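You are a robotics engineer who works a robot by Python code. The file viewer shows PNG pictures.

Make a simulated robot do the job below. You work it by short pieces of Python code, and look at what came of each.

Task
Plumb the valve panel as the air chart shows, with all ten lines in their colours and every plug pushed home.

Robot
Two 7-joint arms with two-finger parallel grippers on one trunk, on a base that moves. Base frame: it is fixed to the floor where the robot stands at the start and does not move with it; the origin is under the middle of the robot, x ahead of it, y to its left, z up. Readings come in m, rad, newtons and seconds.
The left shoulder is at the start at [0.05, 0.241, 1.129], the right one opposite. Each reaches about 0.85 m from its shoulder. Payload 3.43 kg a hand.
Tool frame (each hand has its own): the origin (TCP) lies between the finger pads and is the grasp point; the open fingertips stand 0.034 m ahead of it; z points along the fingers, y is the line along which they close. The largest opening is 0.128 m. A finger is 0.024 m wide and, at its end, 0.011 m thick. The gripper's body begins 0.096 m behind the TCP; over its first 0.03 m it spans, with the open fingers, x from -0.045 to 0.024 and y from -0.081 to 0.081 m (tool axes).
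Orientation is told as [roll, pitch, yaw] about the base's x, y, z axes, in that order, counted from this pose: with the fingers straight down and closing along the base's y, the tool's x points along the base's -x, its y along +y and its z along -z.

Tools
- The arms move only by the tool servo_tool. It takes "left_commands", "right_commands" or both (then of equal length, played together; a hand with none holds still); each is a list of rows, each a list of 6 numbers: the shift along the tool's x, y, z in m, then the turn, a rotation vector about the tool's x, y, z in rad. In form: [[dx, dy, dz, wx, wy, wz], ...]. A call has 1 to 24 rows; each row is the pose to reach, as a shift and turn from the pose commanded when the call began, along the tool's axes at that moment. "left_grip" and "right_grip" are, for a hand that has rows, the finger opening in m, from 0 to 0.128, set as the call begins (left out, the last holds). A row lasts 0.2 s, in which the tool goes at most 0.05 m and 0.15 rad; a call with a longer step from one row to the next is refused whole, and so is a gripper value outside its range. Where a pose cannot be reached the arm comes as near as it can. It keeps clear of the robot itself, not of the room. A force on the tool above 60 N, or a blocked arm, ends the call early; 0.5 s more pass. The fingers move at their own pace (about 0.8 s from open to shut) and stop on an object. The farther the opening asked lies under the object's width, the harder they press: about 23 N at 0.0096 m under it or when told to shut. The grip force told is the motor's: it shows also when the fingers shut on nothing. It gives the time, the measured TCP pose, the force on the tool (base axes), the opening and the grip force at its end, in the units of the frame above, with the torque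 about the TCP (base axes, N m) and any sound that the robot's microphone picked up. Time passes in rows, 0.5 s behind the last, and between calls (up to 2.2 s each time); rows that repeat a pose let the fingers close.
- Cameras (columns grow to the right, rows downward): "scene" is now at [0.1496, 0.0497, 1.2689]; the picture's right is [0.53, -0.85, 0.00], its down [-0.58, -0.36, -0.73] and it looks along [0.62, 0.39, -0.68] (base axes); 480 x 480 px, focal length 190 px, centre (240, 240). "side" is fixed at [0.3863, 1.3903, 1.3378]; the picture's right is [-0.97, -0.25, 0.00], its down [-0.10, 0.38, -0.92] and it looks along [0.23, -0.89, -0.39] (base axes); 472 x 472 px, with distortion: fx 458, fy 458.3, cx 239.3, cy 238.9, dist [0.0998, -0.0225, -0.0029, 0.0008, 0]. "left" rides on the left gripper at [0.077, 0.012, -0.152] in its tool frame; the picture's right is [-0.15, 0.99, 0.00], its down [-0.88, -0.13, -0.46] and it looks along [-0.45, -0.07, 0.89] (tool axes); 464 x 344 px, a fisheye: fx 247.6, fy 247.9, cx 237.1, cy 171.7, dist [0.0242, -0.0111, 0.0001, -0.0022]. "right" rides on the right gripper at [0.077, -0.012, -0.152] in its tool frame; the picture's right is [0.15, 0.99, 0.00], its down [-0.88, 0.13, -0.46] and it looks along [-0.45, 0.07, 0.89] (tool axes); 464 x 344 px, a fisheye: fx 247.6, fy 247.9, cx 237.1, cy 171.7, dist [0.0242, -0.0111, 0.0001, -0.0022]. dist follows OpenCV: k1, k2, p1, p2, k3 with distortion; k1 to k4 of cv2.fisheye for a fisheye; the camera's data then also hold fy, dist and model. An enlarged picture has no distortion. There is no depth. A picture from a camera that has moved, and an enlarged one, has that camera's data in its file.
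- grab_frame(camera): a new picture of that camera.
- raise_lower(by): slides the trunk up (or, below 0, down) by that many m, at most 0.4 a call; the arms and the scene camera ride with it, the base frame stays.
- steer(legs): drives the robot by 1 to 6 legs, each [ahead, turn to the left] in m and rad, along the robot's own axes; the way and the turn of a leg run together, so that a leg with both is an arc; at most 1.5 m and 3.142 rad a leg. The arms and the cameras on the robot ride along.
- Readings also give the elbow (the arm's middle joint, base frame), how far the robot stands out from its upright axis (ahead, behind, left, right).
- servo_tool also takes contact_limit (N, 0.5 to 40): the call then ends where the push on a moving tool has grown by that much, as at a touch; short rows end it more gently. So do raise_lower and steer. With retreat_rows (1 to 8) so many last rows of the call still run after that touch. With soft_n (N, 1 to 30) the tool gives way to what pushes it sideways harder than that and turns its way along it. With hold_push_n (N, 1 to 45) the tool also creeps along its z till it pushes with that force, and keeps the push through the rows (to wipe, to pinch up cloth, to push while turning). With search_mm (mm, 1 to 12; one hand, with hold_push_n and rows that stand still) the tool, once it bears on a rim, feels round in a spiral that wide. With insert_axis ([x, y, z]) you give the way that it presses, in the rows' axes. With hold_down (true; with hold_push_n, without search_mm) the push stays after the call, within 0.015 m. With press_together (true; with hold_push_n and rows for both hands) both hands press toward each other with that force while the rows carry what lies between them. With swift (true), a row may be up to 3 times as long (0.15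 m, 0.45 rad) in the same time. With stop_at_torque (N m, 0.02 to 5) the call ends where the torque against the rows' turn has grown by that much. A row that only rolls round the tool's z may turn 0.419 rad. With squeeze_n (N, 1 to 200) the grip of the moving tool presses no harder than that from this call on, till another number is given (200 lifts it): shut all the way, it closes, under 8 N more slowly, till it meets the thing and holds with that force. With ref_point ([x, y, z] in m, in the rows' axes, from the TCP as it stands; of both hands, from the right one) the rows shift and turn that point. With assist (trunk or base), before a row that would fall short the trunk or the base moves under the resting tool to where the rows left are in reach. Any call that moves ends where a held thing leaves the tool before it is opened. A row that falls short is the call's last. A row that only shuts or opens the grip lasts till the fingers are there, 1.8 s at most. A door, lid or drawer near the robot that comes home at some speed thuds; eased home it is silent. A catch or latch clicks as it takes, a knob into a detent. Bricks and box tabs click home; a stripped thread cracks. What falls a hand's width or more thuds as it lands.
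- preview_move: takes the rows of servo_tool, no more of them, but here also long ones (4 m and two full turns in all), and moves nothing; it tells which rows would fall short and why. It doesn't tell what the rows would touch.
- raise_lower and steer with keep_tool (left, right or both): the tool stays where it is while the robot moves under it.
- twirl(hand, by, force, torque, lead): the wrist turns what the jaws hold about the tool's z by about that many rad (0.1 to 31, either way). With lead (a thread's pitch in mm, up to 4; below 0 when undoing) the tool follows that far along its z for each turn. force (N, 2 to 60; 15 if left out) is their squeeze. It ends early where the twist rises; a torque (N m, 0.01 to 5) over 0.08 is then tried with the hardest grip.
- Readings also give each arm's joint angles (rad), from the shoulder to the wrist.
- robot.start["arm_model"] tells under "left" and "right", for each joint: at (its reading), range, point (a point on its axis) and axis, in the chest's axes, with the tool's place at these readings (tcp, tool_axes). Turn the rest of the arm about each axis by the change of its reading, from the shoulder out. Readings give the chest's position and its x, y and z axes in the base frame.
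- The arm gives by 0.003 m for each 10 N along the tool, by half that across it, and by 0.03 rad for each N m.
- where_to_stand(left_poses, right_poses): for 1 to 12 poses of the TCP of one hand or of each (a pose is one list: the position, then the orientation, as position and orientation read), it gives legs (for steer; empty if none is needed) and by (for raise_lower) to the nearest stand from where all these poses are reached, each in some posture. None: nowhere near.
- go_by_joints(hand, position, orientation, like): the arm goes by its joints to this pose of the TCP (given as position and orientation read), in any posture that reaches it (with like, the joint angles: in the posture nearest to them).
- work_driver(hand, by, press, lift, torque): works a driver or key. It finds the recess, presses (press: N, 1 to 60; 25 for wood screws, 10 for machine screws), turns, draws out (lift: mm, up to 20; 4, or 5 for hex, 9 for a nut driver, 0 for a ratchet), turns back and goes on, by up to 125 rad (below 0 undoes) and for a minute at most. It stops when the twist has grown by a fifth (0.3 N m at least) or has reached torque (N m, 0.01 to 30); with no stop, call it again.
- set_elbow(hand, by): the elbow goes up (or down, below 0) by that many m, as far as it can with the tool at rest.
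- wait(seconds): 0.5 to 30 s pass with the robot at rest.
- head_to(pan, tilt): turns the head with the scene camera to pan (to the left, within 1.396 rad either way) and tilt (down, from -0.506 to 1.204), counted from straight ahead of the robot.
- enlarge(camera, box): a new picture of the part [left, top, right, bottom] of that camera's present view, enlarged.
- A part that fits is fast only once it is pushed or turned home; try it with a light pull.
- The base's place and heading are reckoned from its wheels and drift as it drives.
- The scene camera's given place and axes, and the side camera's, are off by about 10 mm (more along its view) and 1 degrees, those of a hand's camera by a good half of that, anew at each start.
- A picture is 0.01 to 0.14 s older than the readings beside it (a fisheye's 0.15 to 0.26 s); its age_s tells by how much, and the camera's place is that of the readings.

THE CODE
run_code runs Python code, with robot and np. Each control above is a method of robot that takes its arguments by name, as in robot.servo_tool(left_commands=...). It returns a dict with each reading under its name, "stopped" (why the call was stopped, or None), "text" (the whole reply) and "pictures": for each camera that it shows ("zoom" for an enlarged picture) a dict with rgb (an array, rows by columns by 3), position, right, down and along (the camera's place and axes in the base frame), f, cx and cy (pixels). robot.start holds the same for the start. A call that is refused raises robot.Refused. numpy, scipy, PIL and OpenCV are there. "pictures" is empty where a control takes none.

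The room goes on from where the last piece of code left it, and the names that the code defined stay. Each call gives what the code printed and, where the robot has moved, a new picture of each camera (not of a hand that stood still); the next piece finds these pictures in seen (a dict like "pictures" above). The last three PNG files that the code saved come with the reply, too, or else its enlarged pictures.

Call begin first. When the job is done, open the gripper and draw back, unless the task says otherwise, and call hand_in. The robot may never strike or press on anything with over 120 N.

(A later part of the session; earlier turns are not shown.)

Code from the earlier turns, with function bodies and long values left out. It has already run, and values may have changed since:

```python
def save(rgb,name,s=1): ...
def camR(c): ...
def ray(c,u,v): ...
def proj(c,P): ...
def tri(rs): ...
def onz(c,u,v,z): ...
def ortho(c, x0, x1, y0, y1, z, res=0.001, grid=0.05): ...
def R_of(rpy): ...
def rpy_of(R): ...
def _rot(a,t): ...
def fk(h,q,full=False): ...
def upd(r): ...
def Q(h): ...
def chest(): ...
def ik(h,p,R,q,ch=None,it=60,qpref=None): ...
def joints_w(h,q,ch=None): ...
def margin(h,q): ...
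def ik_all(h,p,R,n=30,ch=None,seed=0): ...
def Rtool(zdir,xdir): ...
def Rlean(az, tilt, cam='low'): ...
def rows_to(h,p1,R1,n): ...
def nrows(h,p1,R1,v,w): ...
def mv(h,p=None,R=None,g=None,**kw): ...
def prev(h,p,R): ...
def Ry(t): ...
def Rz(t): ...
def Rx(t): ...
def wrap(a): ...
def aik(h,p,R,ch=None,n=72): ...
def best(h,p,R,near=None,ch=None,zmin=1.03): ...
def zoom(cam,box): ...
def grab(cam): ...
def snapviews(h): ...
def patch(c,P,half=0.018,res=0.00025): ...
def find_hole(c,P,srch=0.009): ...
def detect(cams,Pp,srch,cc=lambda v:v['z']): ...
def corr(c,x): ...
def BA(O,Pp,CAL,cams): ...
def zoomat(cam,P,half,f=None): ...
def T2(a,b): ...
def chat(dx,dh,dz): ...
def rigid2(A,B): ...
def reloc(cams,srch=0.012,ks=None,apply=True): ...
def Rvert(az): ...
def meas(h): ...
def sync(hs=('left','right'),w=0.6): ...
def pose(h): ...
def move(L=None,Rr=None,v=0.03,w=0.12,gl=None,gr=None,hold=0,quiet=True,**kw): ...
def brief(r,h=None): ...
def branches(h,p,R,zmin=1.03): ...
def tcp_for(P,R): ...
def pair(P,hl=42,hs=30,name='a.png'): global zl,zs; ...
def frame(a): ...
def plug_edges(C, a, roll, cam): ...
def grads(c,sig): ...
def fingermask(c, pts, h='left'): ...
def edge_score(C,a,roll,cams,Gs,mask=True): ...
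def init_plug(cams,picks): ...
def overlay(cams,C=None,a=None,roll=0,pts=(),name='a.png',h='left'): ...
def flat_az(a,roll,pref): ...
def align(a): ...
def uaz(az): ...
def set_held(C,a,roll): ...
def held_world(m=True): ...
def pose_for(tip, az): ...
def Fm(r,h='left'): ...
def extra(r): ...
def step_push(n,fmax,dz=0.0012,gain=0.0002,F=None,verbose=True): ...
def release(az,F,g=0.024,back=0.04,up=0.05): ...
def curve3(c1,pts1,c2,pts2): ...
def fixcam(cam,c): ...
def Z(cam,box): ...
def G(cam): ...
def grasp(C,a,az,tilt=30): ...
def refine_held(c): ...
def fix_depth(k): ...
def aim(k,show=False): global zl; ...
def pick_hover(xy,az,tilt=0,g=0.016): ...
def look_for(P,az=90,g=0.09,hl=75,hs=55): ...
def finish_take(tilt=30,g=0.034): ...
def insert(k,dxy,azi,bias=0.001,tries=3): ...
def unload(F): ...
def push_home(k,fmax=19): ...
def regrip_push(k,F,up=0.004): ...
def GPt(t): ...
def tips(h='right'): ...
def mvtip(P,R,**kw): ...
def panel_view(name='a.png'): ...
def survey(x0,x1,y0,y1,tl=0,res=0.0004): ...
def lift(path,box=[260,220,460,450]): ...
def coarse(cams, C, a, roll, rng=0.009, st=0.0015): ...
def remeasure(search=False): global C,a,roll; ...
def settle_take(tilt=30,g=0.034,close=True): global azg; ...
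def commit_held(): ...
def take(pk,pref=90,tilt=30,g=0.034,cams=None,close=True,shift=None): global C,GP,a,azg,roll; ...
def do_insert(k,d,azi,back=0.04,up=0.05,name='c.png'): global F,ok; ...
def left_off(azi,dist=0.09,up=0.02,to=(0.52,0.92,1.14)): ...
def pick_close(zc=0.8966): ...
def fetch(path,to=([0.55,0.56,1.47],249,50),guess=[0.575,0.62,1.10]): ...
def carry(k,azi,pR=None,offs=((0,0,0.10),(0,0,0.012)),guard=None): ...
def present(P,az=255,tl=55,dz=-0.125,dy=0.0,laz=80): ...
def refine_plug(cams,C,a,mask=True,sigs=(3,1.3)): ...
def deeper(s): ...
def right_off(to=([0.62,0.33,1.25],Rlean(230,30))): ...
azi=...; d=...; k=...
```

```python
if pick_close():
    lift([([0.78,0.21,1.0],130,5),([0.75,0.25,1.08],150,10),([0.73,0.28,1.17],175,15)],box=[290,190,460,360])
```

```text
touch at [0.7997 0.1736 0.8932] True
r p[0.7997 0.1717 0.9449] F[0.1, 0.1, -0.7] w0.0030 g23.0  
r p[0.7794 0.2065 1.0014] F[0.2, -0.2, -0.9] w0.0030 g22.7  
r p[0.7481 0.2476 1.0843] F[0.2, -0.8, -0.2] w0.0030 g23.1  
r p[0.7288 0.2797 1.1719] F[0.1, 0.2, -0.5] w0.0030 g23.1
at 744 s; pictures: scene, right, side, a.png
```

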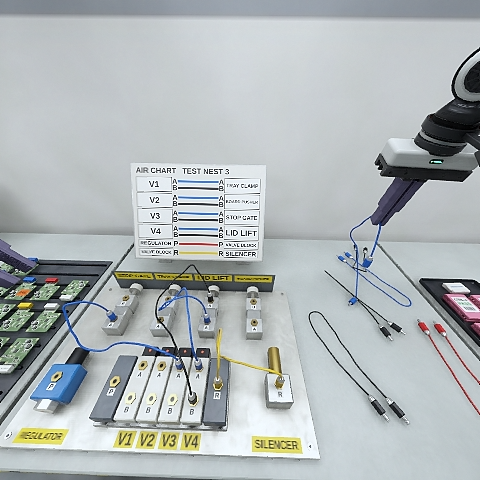

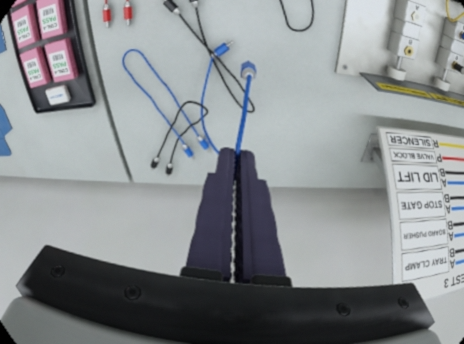

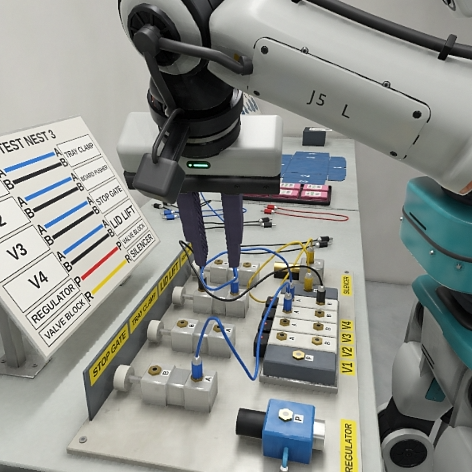

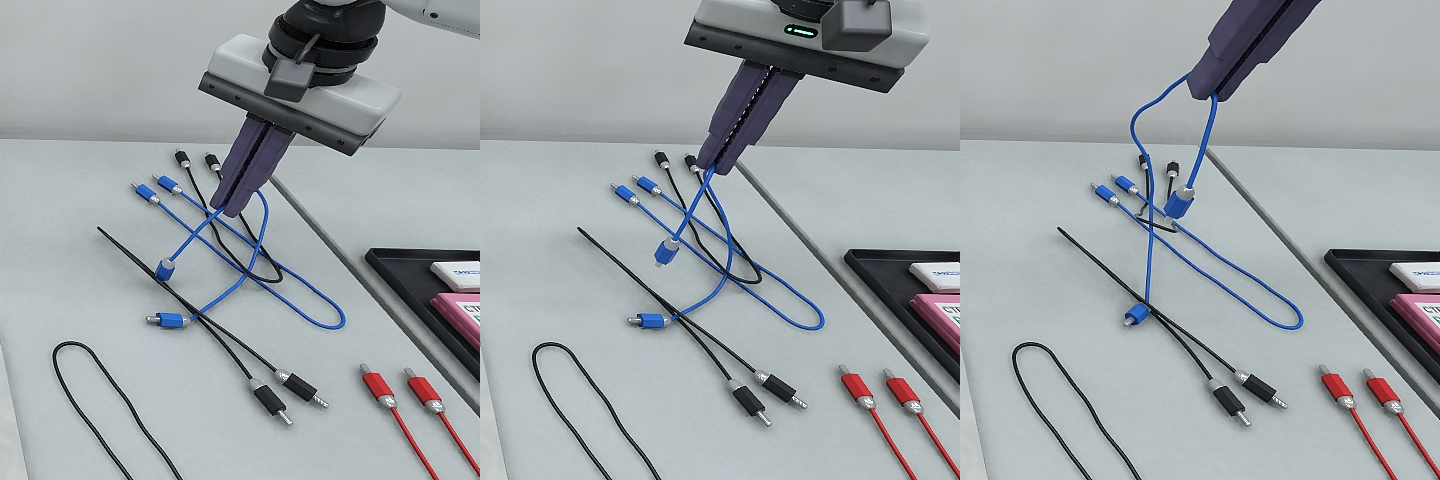

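```python
lift([([0.74,0.24,1.24],195,25),([0.73,0.27,1.33],220,35),([0.67,0.36,1.45],249,50)],box=[290,190,460,360])
```

```text
r p[0.7402 0.2369 1.2418] F[-0.4, 0.7, 0.7] w0.0030 g23.4  
r p[0.7308 0.2691 1.3326] F[-0.1, 0.1, -0.1] w0.0030 g23.3  
r p[0.6693 0.3574 1.4522] F[0.7, -0.6, -0.7] w0.0030 g22.9
at 752 s; pictures: scene, right, side, a.png
```

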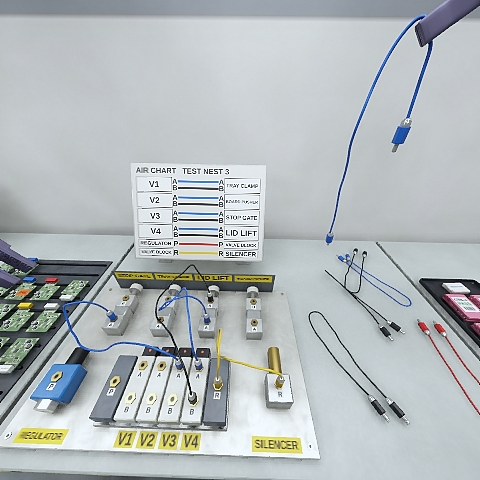

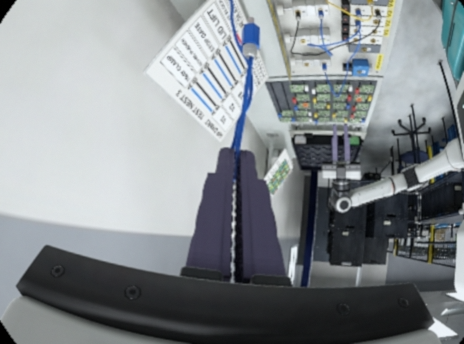

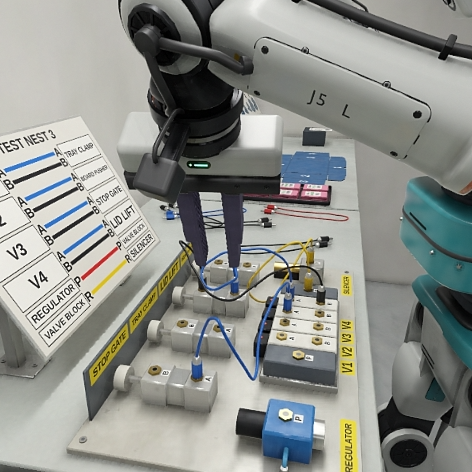

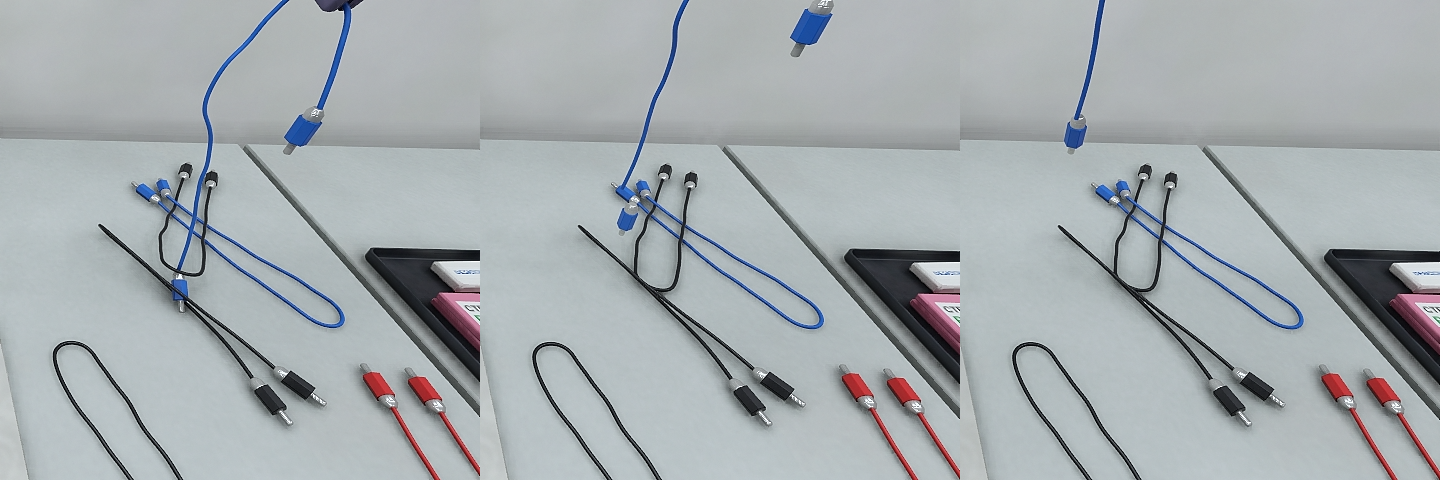

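```python
r=mv('right',[0.56,0.50,1.47],Rlean(249,50),v=0.01); print(Q('right'))
upd(robot.wait(seconds=2))
r=mv('left',[0.56,0.80,1.18],Rlean(90,30),v=0.02)
look_for([0.585,0.56,1.11])
```

```text
[ 2.409  0.866 -1.274  1.566  2.204 -1.536  0.134]
at 766 s; pictures: scene, right, left, side, a.png
```

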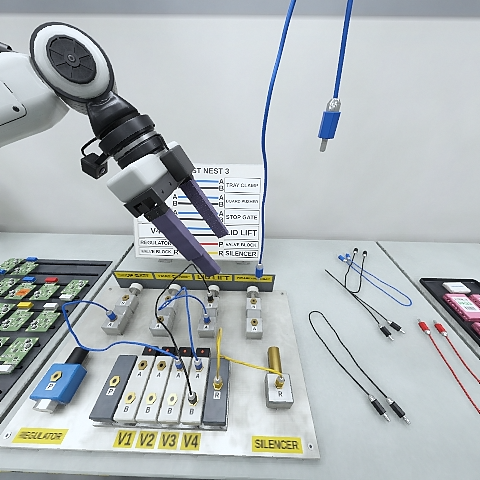

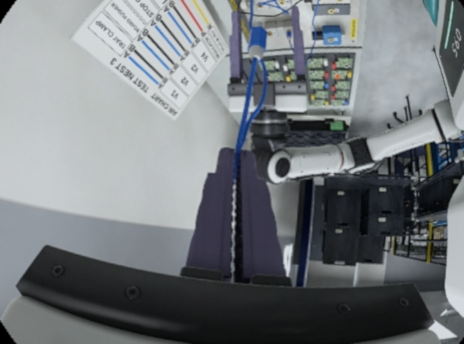

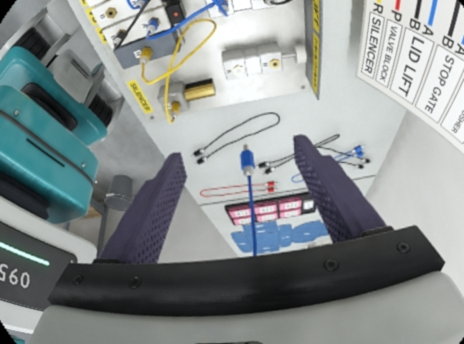

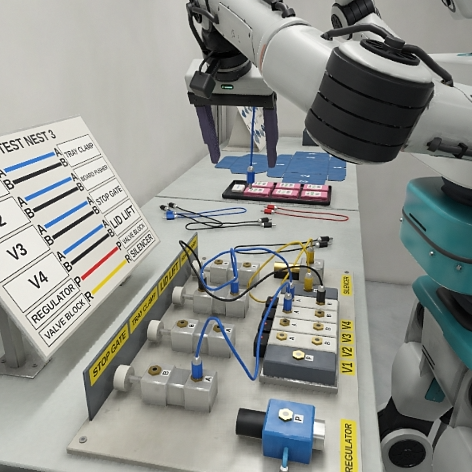

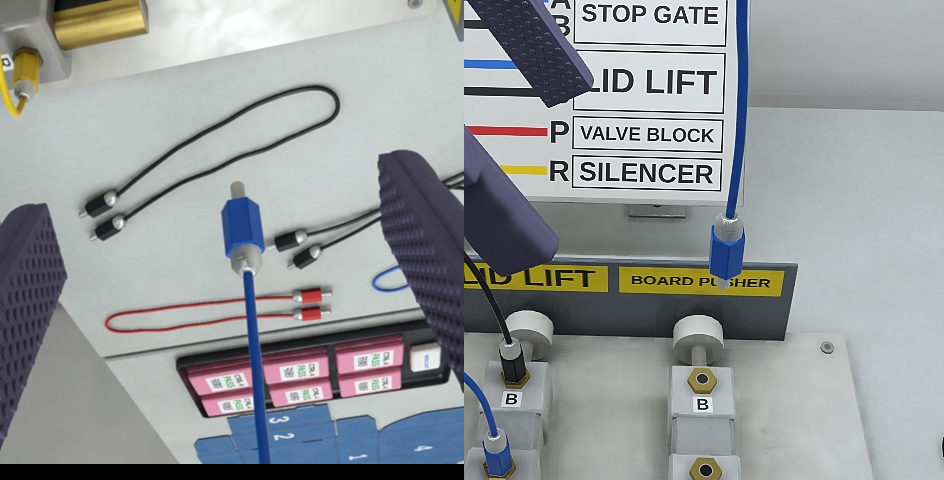

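```python
if take((((237,186),(247,271)),((724,286),(730,219))),pref=95):
    k='bpA'; azi=100
    if carry(k,azi,([0.58,0.49,1.27],Rlean(255,50)),offs=((0,0,0.11),(0,0,0.012)),guard=4):
        d,okh=aim(k,True)
```

```text
L 0.0427 [0.5895 0.5507 1.1012] [0.3 0.3 1.1] [ 0.0085 -0.0112 -0.9999] sc 11.0
right force [ 0.19 -0.38 -0.35]
az 123
[0.587  0.5515 1.1015] [-2.4  0.8  0.3] [ 0.0004  0.0082 -1.    ] sc 10.6 az 124
[0.5868 0.5516 1.102 ] [-0.2  0.1  0.5] [ 0.0042  0.0086 -1.    ] sc 10.5 az 124
grip 0.0131 22.6 [ 0.26 -0.03 -0.14]
{'C': array([0.0023, 0.    , 0.0302]), 'a': array([0.4993, 0.0048, 0.8664])}
in-hand [ 0.4196  0.0921 -0.3686]
right-plug [-0.0271 -0.0547  0.3691]
held [0.0022 0.     0.0302] corner margin 2.8 mm
l p[0.5901 0.5649 0.9753] F[0.2, -1.3, 0.1] w0.0131 g22.9 | r p[0.5819 0.4911 1.2688] F[0.2, 0.7, 0.0] w0.0030 g23.3  ['left_mean force: [0.26, 0.25, -0.13]', 'right_mean force: [0.31, 0.32, 0.19]']
aim bpA fit [-0.1  0.   0.6] hole-map [ 1.5 -0.4  0. ] hole-tip [  2.4  -1.7 -11.4]
at 782 s; pictures: scene, right, left, side, b.png, a.png
```

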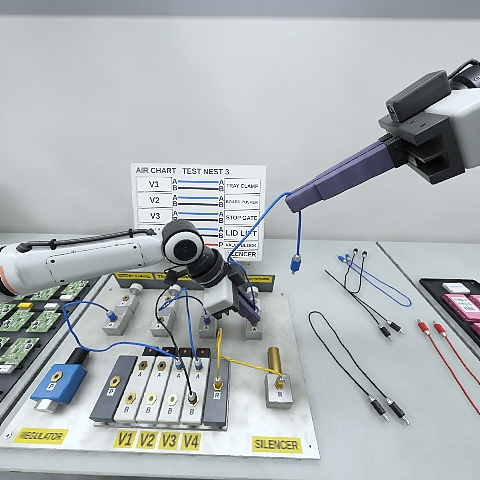

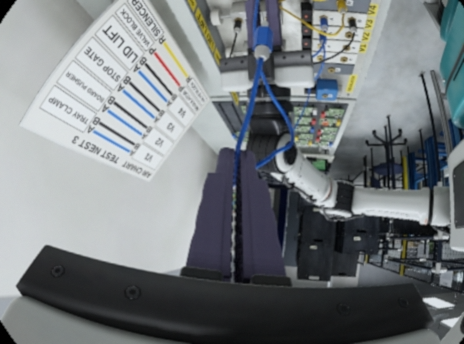

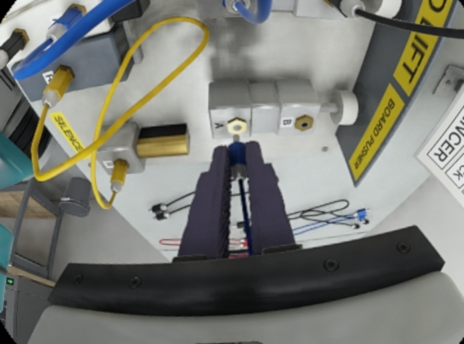

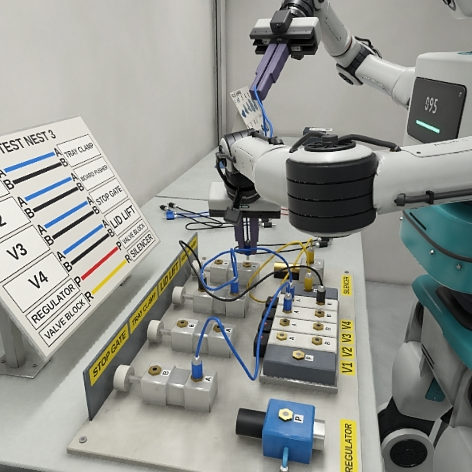

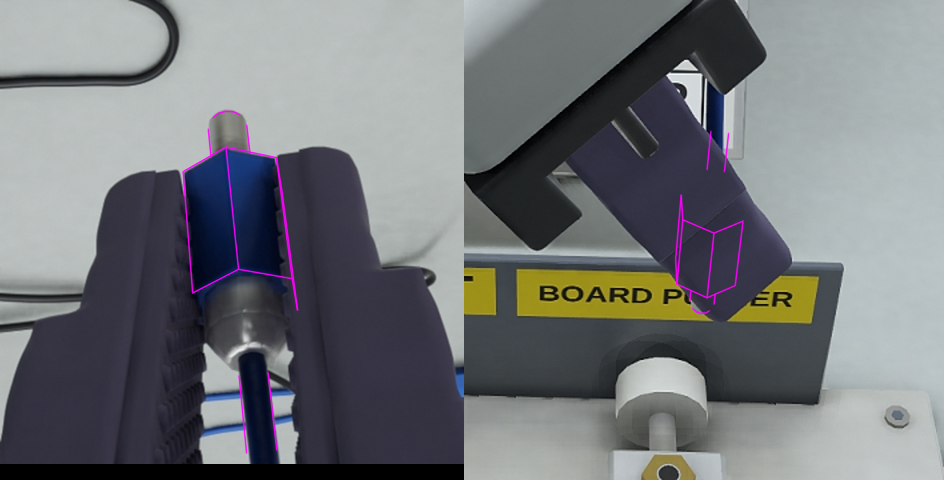

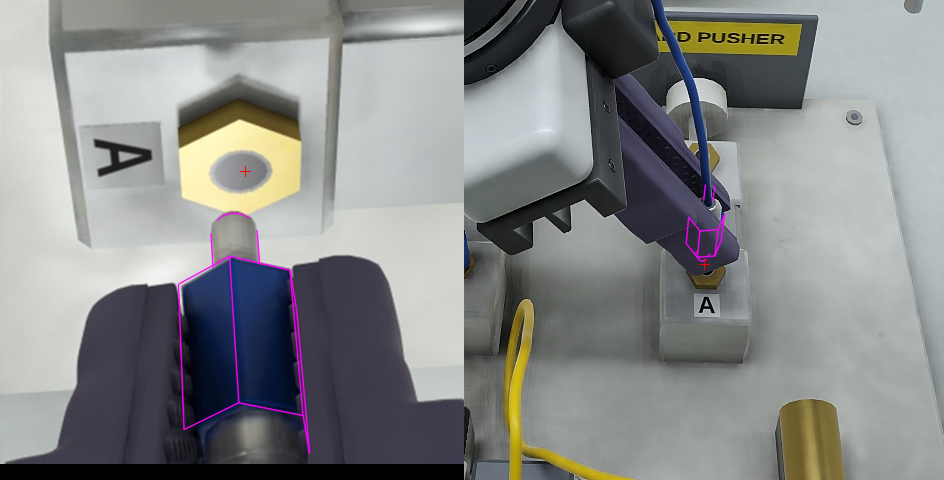

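```python
if do_insert(k,d,azi,back=0.04,up=0.07):
    present([0.52,0.65,1.245],laz=105,az=255)
```

```text
-3.1:0,0,0 -1.6:0,0,0 -0.3:0,0,0 1.9:0,2,1 3.8:0,1,2 4.0:0,1,4 6.5:0,1,3 6.6:0,0,4 5.5:0,0,6 6.8:0,0,8 7.0:-2,0,9 8.7:-1,1,12 8.1:0,0,13 8.2:0,0,14 11.7:0,-2,10*['heard: snap'] 13.2:1,1,13 13.2:0,1,16
snap True tip-port [  0.2  -0.1 -13.2]
release at [ 0.17 -1.26  3.83]
r p[0.5216 0.6503 1.2451] F[0.2, -0.3, 0.0] w0.0030 g23.3  
  err {'right': array([0.0016, 0.0003, 0.0001, 0.0049])}
at 821 s; pictures: scene, right, left, side, c.png, a.png
```

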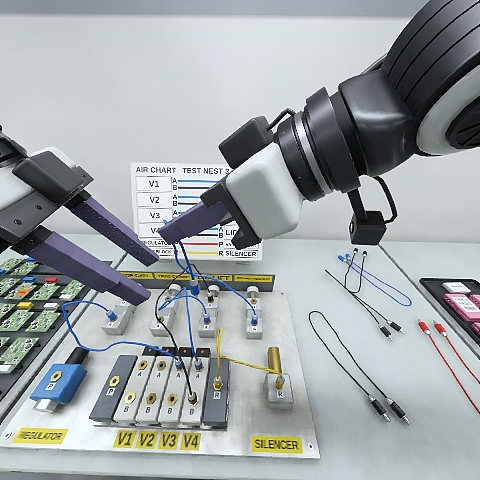

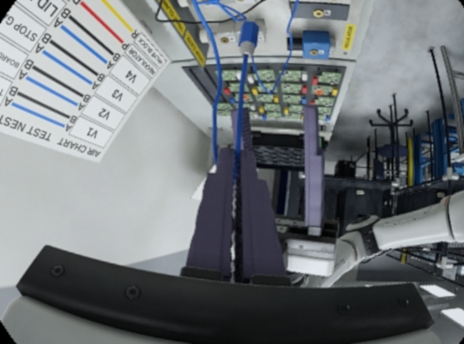

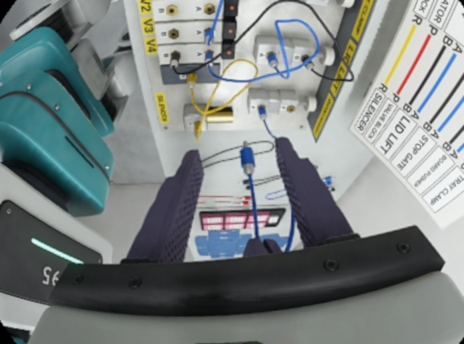

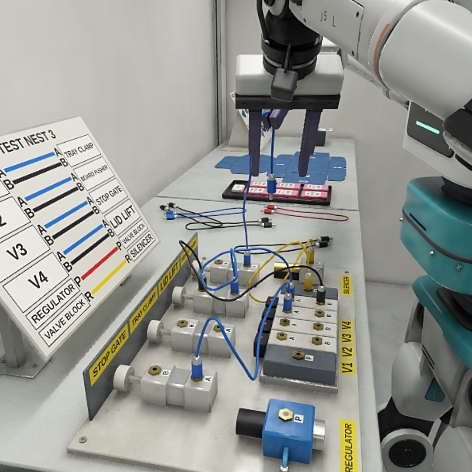

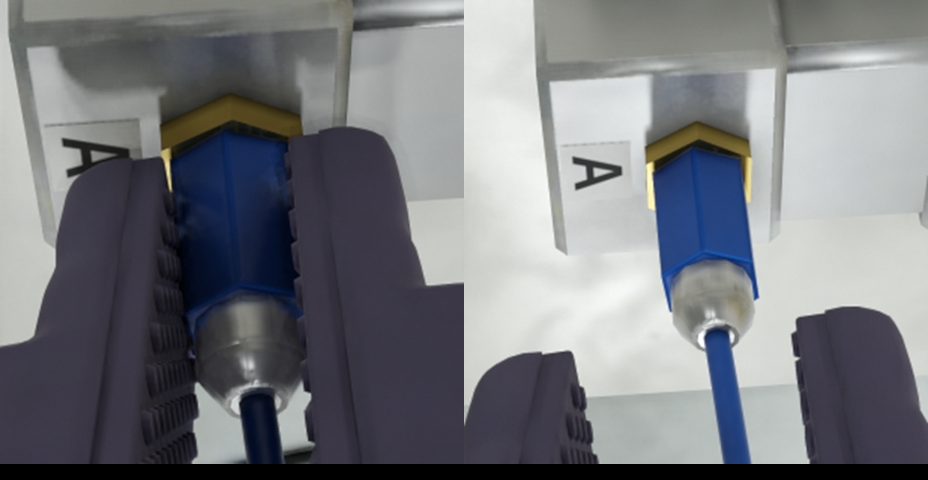

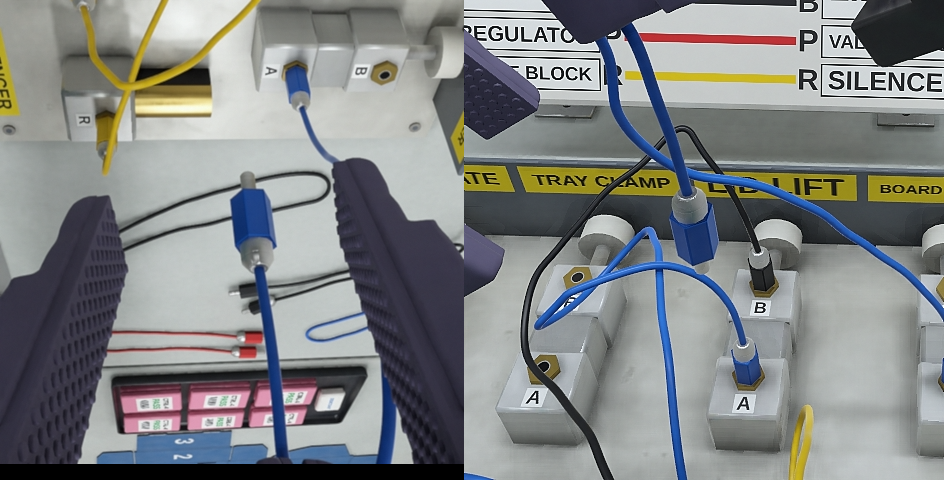

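```python
got=take((((248,176),(260,265)),((703,269),(687,196))),pref=100,tilt=35)
```

```text
L 0.0425 [0.5266 0.6568 1.1182] [-0.1  0.2  1.1] [-0.0069 -0.0324 -0.9995] sc 10.1
right force [ 0.18 -0.16 -0.36]
az 118
[0.5264 0.6567 1.1175] [-0.2 -0.  -0.6] [-0.0052 -0.0095 -0.9999] sc 10.2 az 119
grip 0.0128 23.0 [-0.01  0.09  0.08]
{'C': array([0.0021, 0.    , 0.0295]), 'a': array([0.5681, 0.0015, 0.8229])}
in-hand [ 0.6055 -0.1413  0.3925]
right-plug [-0.0047 -0.0063  0.1274]
held [0.0021 0.     0.0295] corner margin 1.7 mm
at 828 s; pictures: scene, left, side, a.png, b.png
```

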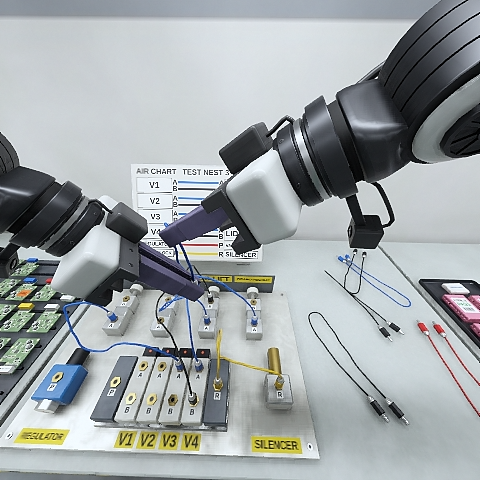

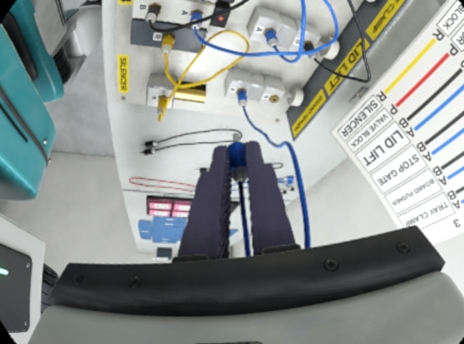

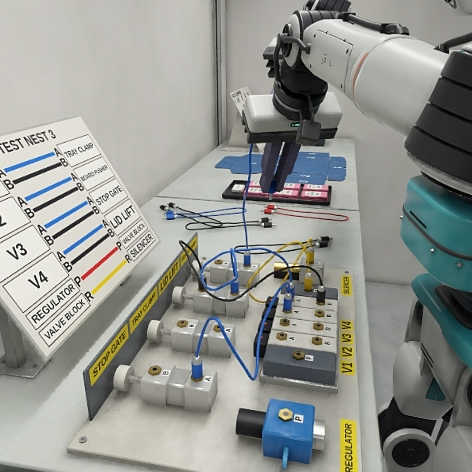

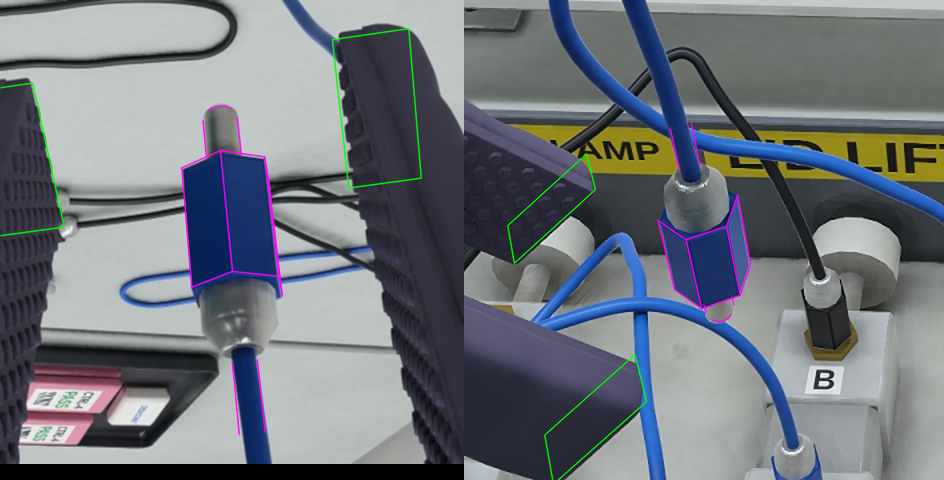

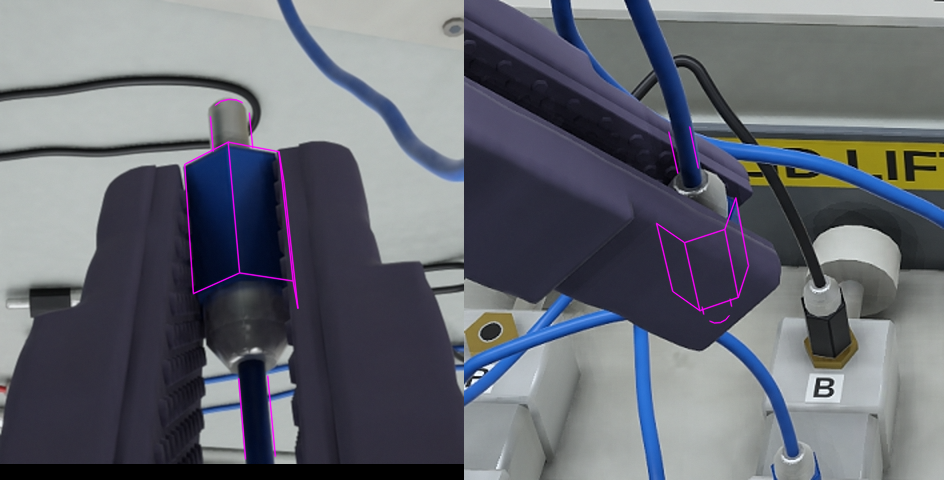

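```python
if right_off():
    k='V2A'; azi=100
    if carry(k,azi,offs=((-0.045,0.01,0.13),(-0.045,0.01,0.012),(0,0,0.012)),guard=4):
        d,okh=aim(k,True)
```

```text
r p[0.5073 0.5983 1.2544] F[-0.7, 0.0, 0.2] w0.0400 g0.1 STOP:stopped in row 7 (right hand): the force on the tool changed by as much as was asked; the commanded pose now lies on the row's line, as far along as the tool got ["stopped in row 7 (right hand): the force on the tool changed by as much as was asked; the commanded pose now lies on the row's line, as far along as the tool got"]
  err {'right': array([ 0.0035,  0.0156, -0.0005,  0.0036])}
at 833 s; pictures: scene, right, side
```

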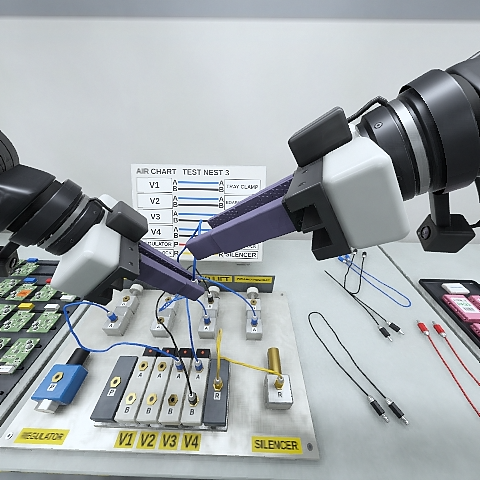

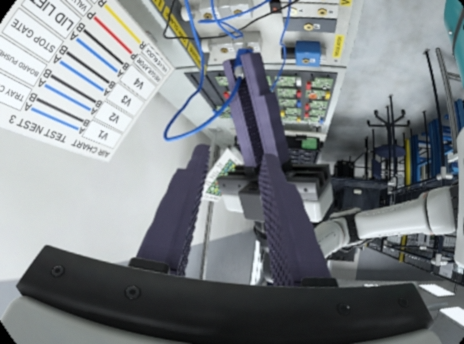

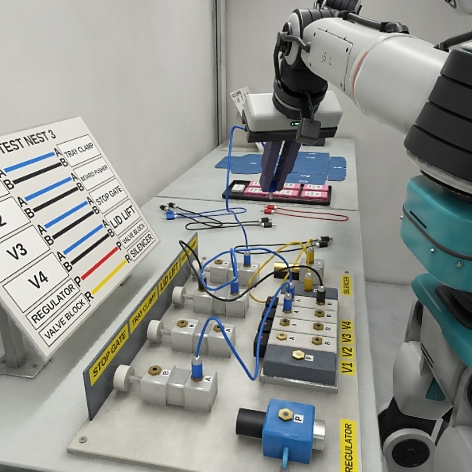

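```python
sync(['right'])
r=mv('right',[0.54,0.50,1.29],Rlean(255,45),v=0.015); r=mv('right',[0.62,0.33,1.25],Rlean(230,30))
k='V2A'; azi=100
if carry(k,azi,offs=((-0.045,0.01,0.13),(-0.045,0.01,0.012),(0,0,0.012)),guard=4):
    d,okh=aim(k,True)
```

```text
r p[0.6182 0.3292 1.2441] F[-0.2, -0.3, 0.3] w0.0400 g0.1  
  err {'right': array([-0.0018, -0.0008, -0.0059,  0.0078])}
l p[0.4751 0.7564 0.9727] F[-0.7, -0.3, 0.2] w0.0127 g22.5 | r p[0.6191 0.3295 1.2402] F[0.1, -0.5, 0.7] w0.0400 g0.1  ['left_mean force: [0.33, 0.01, -0.23]', 'right_mean force: [0.18, -0.05, -0.37]']
aim V2A fit [ 0.7 -0.  -0.7] hole-map [-0.2 -0.1  0. ] hole-tip [  0.9   1.7 -10.8]
at 851 s; pictures: scene, right, left, side, a.png
```

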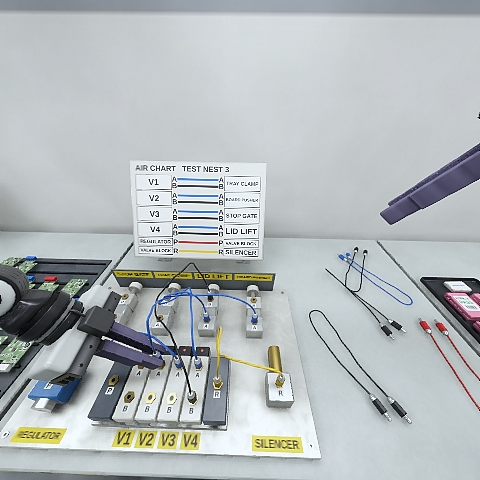

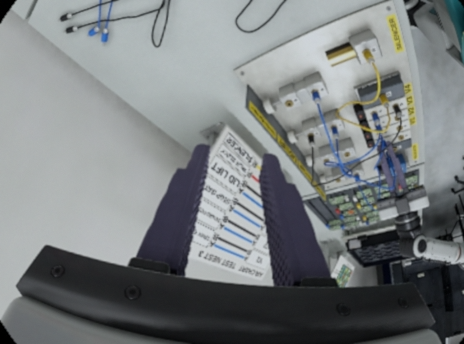

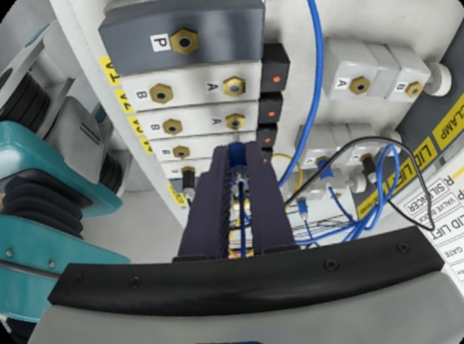

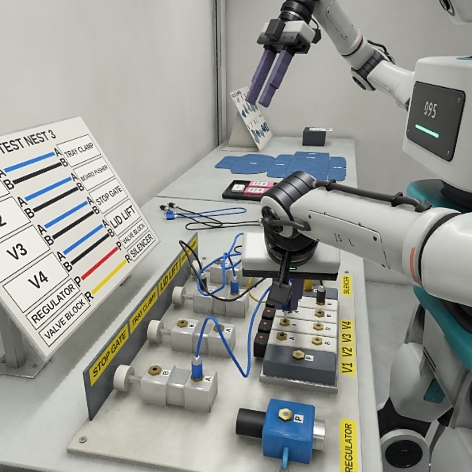

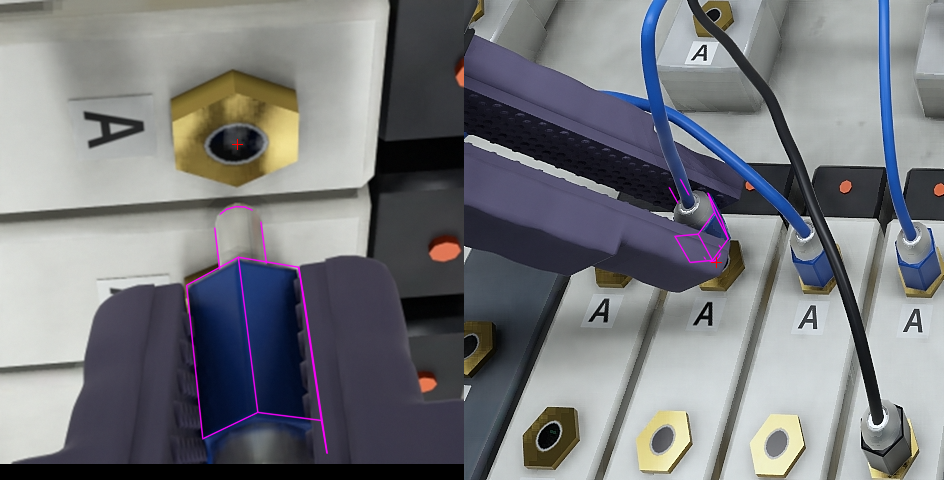

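```python
if do_insert(k,d,azi,back=0.05,up=0.04):
    print(left_off(100,dist=0.04,up=0.04,to=(0.50,0.93,1.16))); panel_view()
```

```text
-3.8:0,0,0 -1.2:0,0,0 0.0:0,0,0 0.6:-2,-2,1 3.1:0,-3,3 3.0:-1,-1,3 5.8:-1,-1,3 6.0:-2,0,4 6.1:-2,0,7 6.4:-2,1,8 7.8:-2,2,10 7.2:-1,1,12 9.6:0,0,10 12.1:-1,0,10*['heard: snap'] 12.2:-1,-1,11 12.2:-2,1,16
snap True tip-port [  0.6  -1.4 -12.2]
release at [ 2.44 -1.13  2.39]
True
at 878 s; pictures: scene, left, side, c.png, a.png
```

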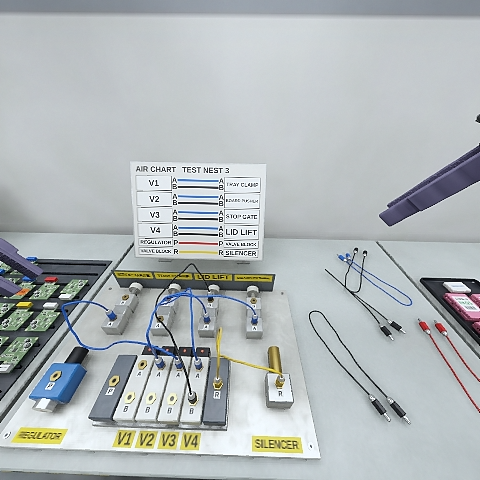

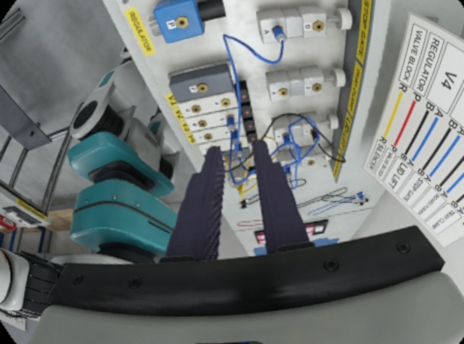

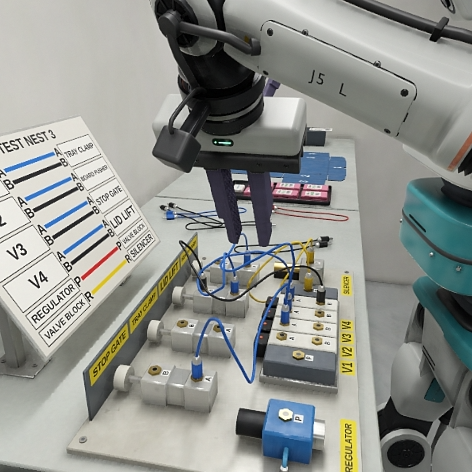

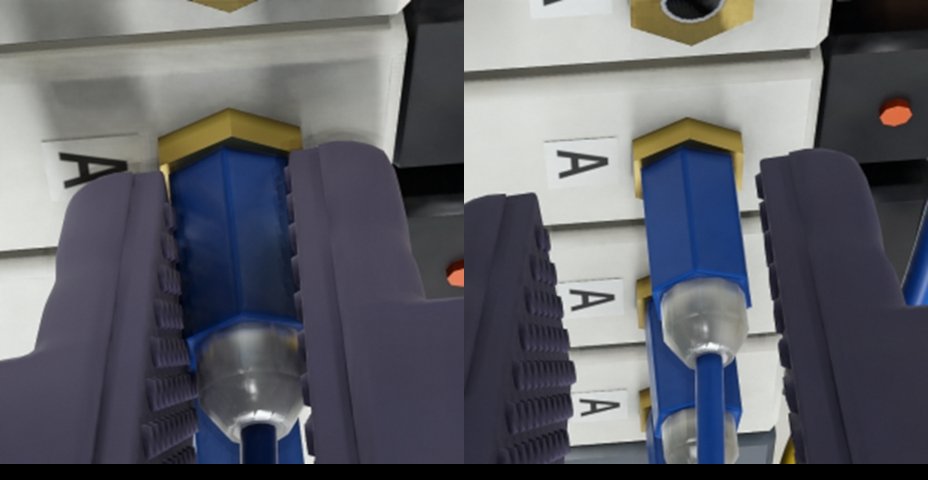

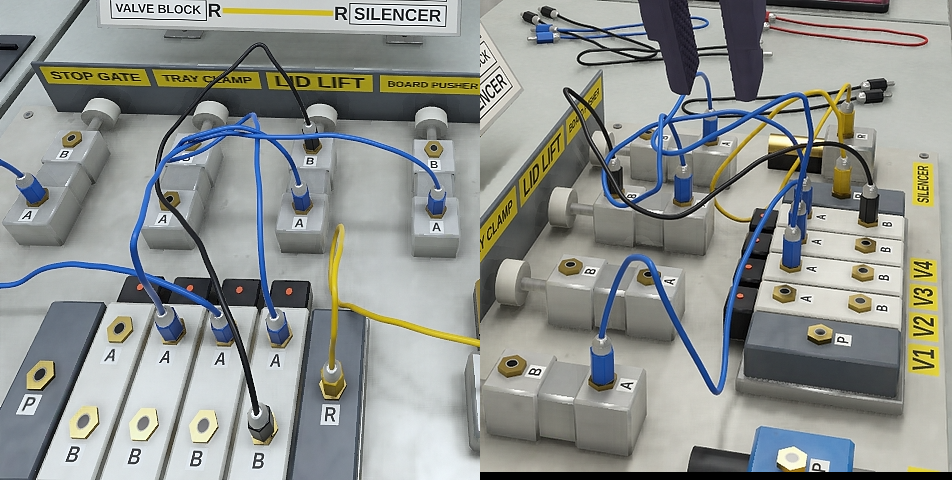

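```python
sync()
survey(0.60,1.0,0.0,0.32,tl=10,res=0.00042)
```

```text
r p[0.7916 0.1596 1.0973] F[-0.4, 0.2, 0.1] w0.1278 g0.1  ['right_mean force: [0.13, -0.3, 0.02]']
  err {'right': array([ 0.0004, -0.0004,  0.0073,  0.0054])}
at 882 s; pictures: scene, right, side, a.png
```

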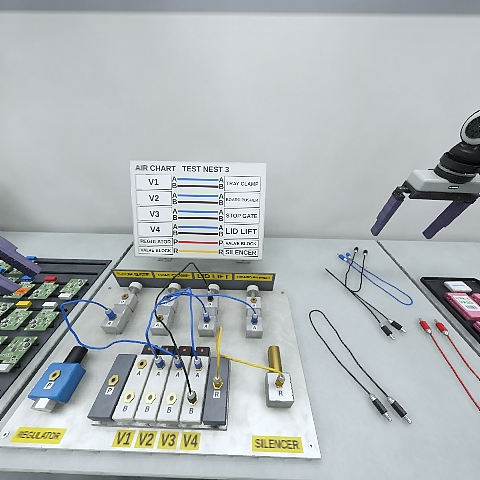

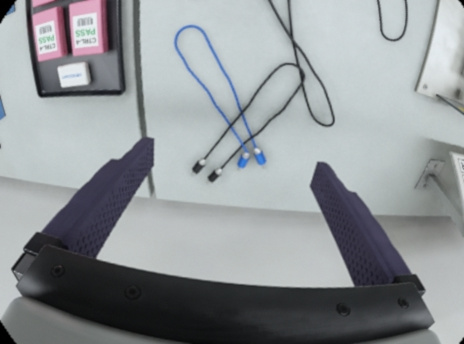

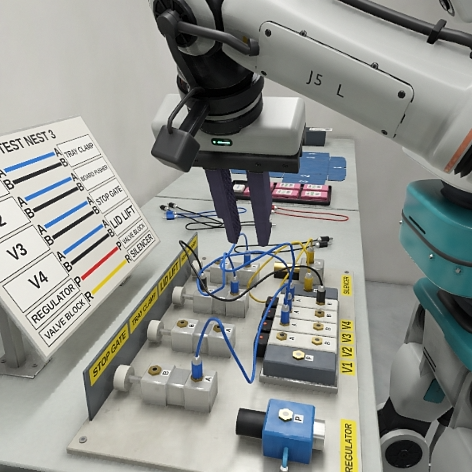

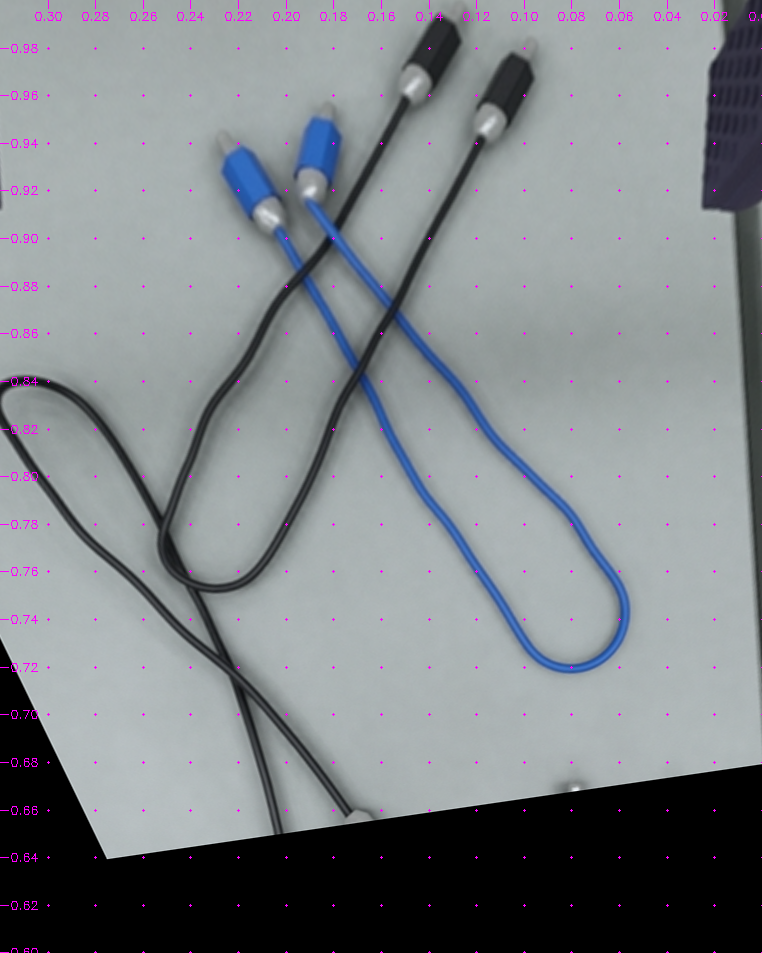

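```python
sync(['right'])
r=mv('right',[0.78,0.17,1.03],Rlean(100,0),g=0.02)
print(prev('right',[0.805,0.149,0.9],Rlean(29,0)))
z=pick_hover((0.805,0.149),29,g=0.02)
```

```text
every row is in reach
[ 1.494  0.923 -1.785  0.759  1.745 -1.349  2.709]
at 890 s; pictures: scene, right, side, a.png
```

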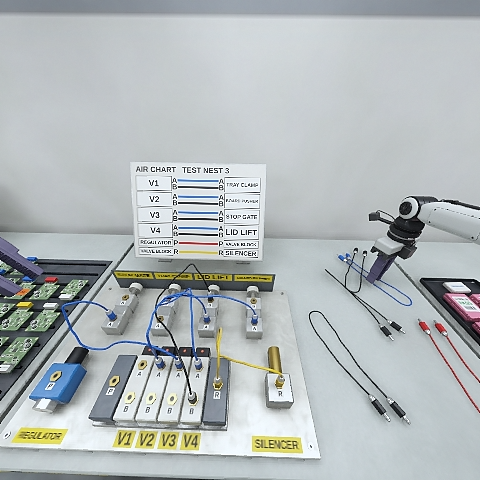

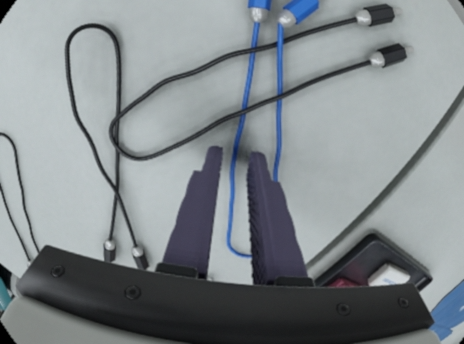

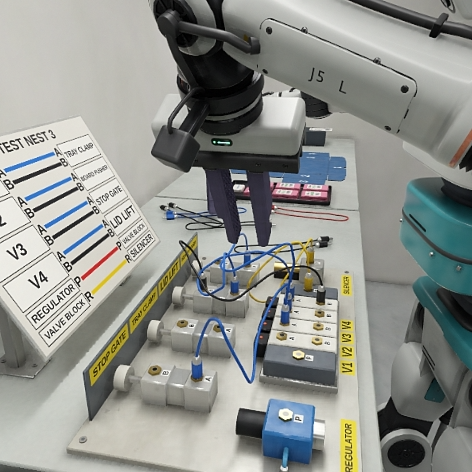

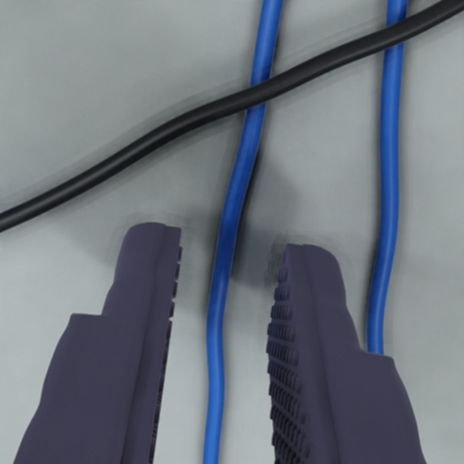

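```python
if pick_close():
    lift([([0.73,0.13,0.97],50,0),([0.69,0.15,1.08],75,0),([0.67,0.17,1.20],120,0),([0.68,0.20,1.30],180,25)],box=[290,190,460,360])
```

```text
touch at [0.806  0.1484 0.8947] True
r p[0.8046 0.1467 0.9431] F[0.3, -0.7, -0.2] w0.0029 g22.6  
r p[0.7287 0.1304 0.9708] F[-0.1, -0.2, -0.2] w0.0029 g23.0  
r p[0.6893 0.1502 1.0778] F[-0.2, 0.4, 0.0] w0.0029 g22.7  
r p[0.6684 0.1703 1.2   ] F[0.4, 0.2, 0.1] w0.0029 g23.3  
r p[0.6792 0.1994 1.2991] F[0.7, 0.5, -0.5] w0.0029 g22.8
at 906 s; pictures: scene, right, side, a.png
```

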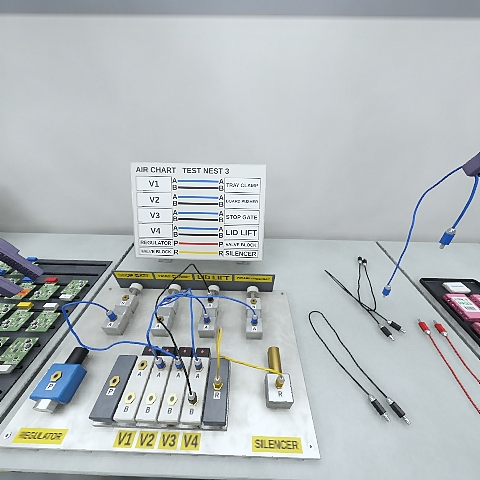

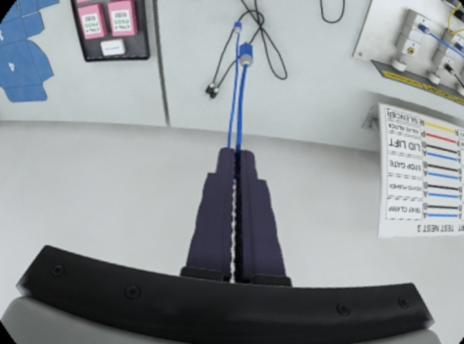

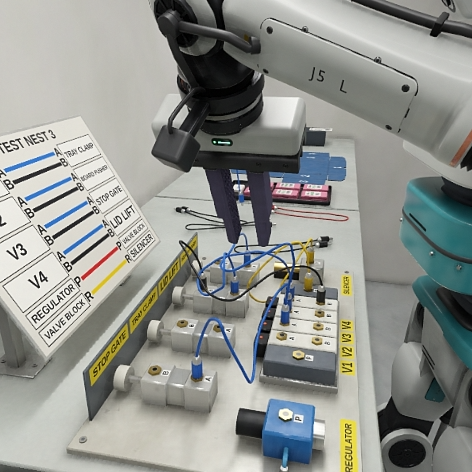

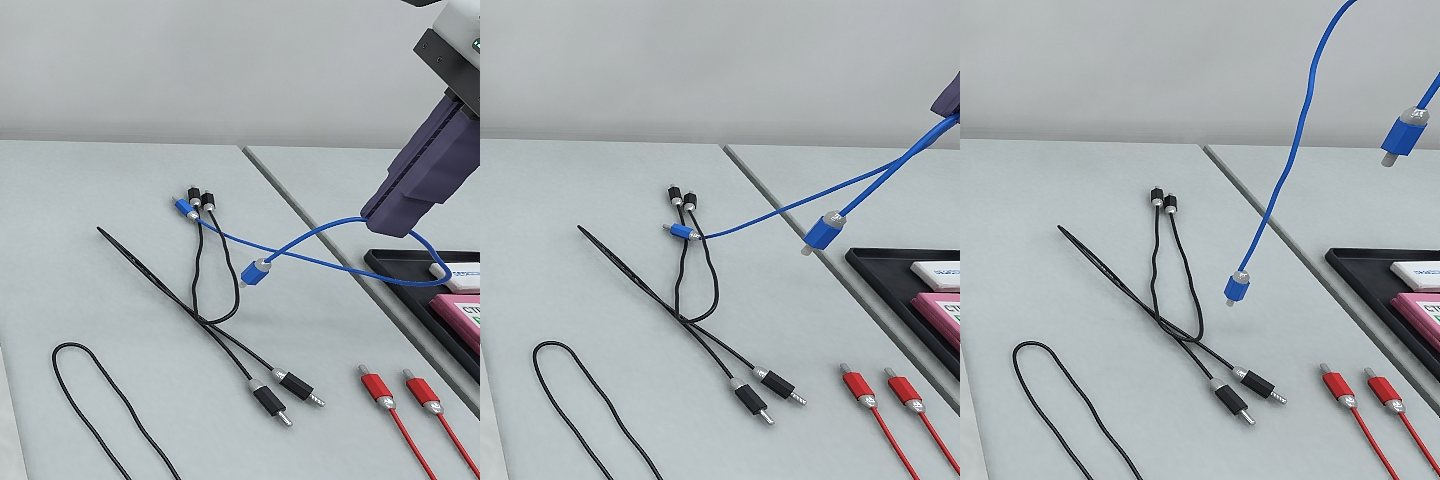

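```python
r=mv('right',[0.66,0.36,1.45],Rlean(249,50),v=0.012,w=0.08)
r=mv('right',[0.56,0.60,1.46],Rlean(249,50),v=0.01); print(Q('right'))
upd(robot.wait(seconds=2))
look_for([0.585,0.66,1.11])
```

```text
[ 2.475  0.653 -1.454  1.543  2.197 -1.316  0.215]
at 924 s; pictures: scene, right, left, side, a.png
```

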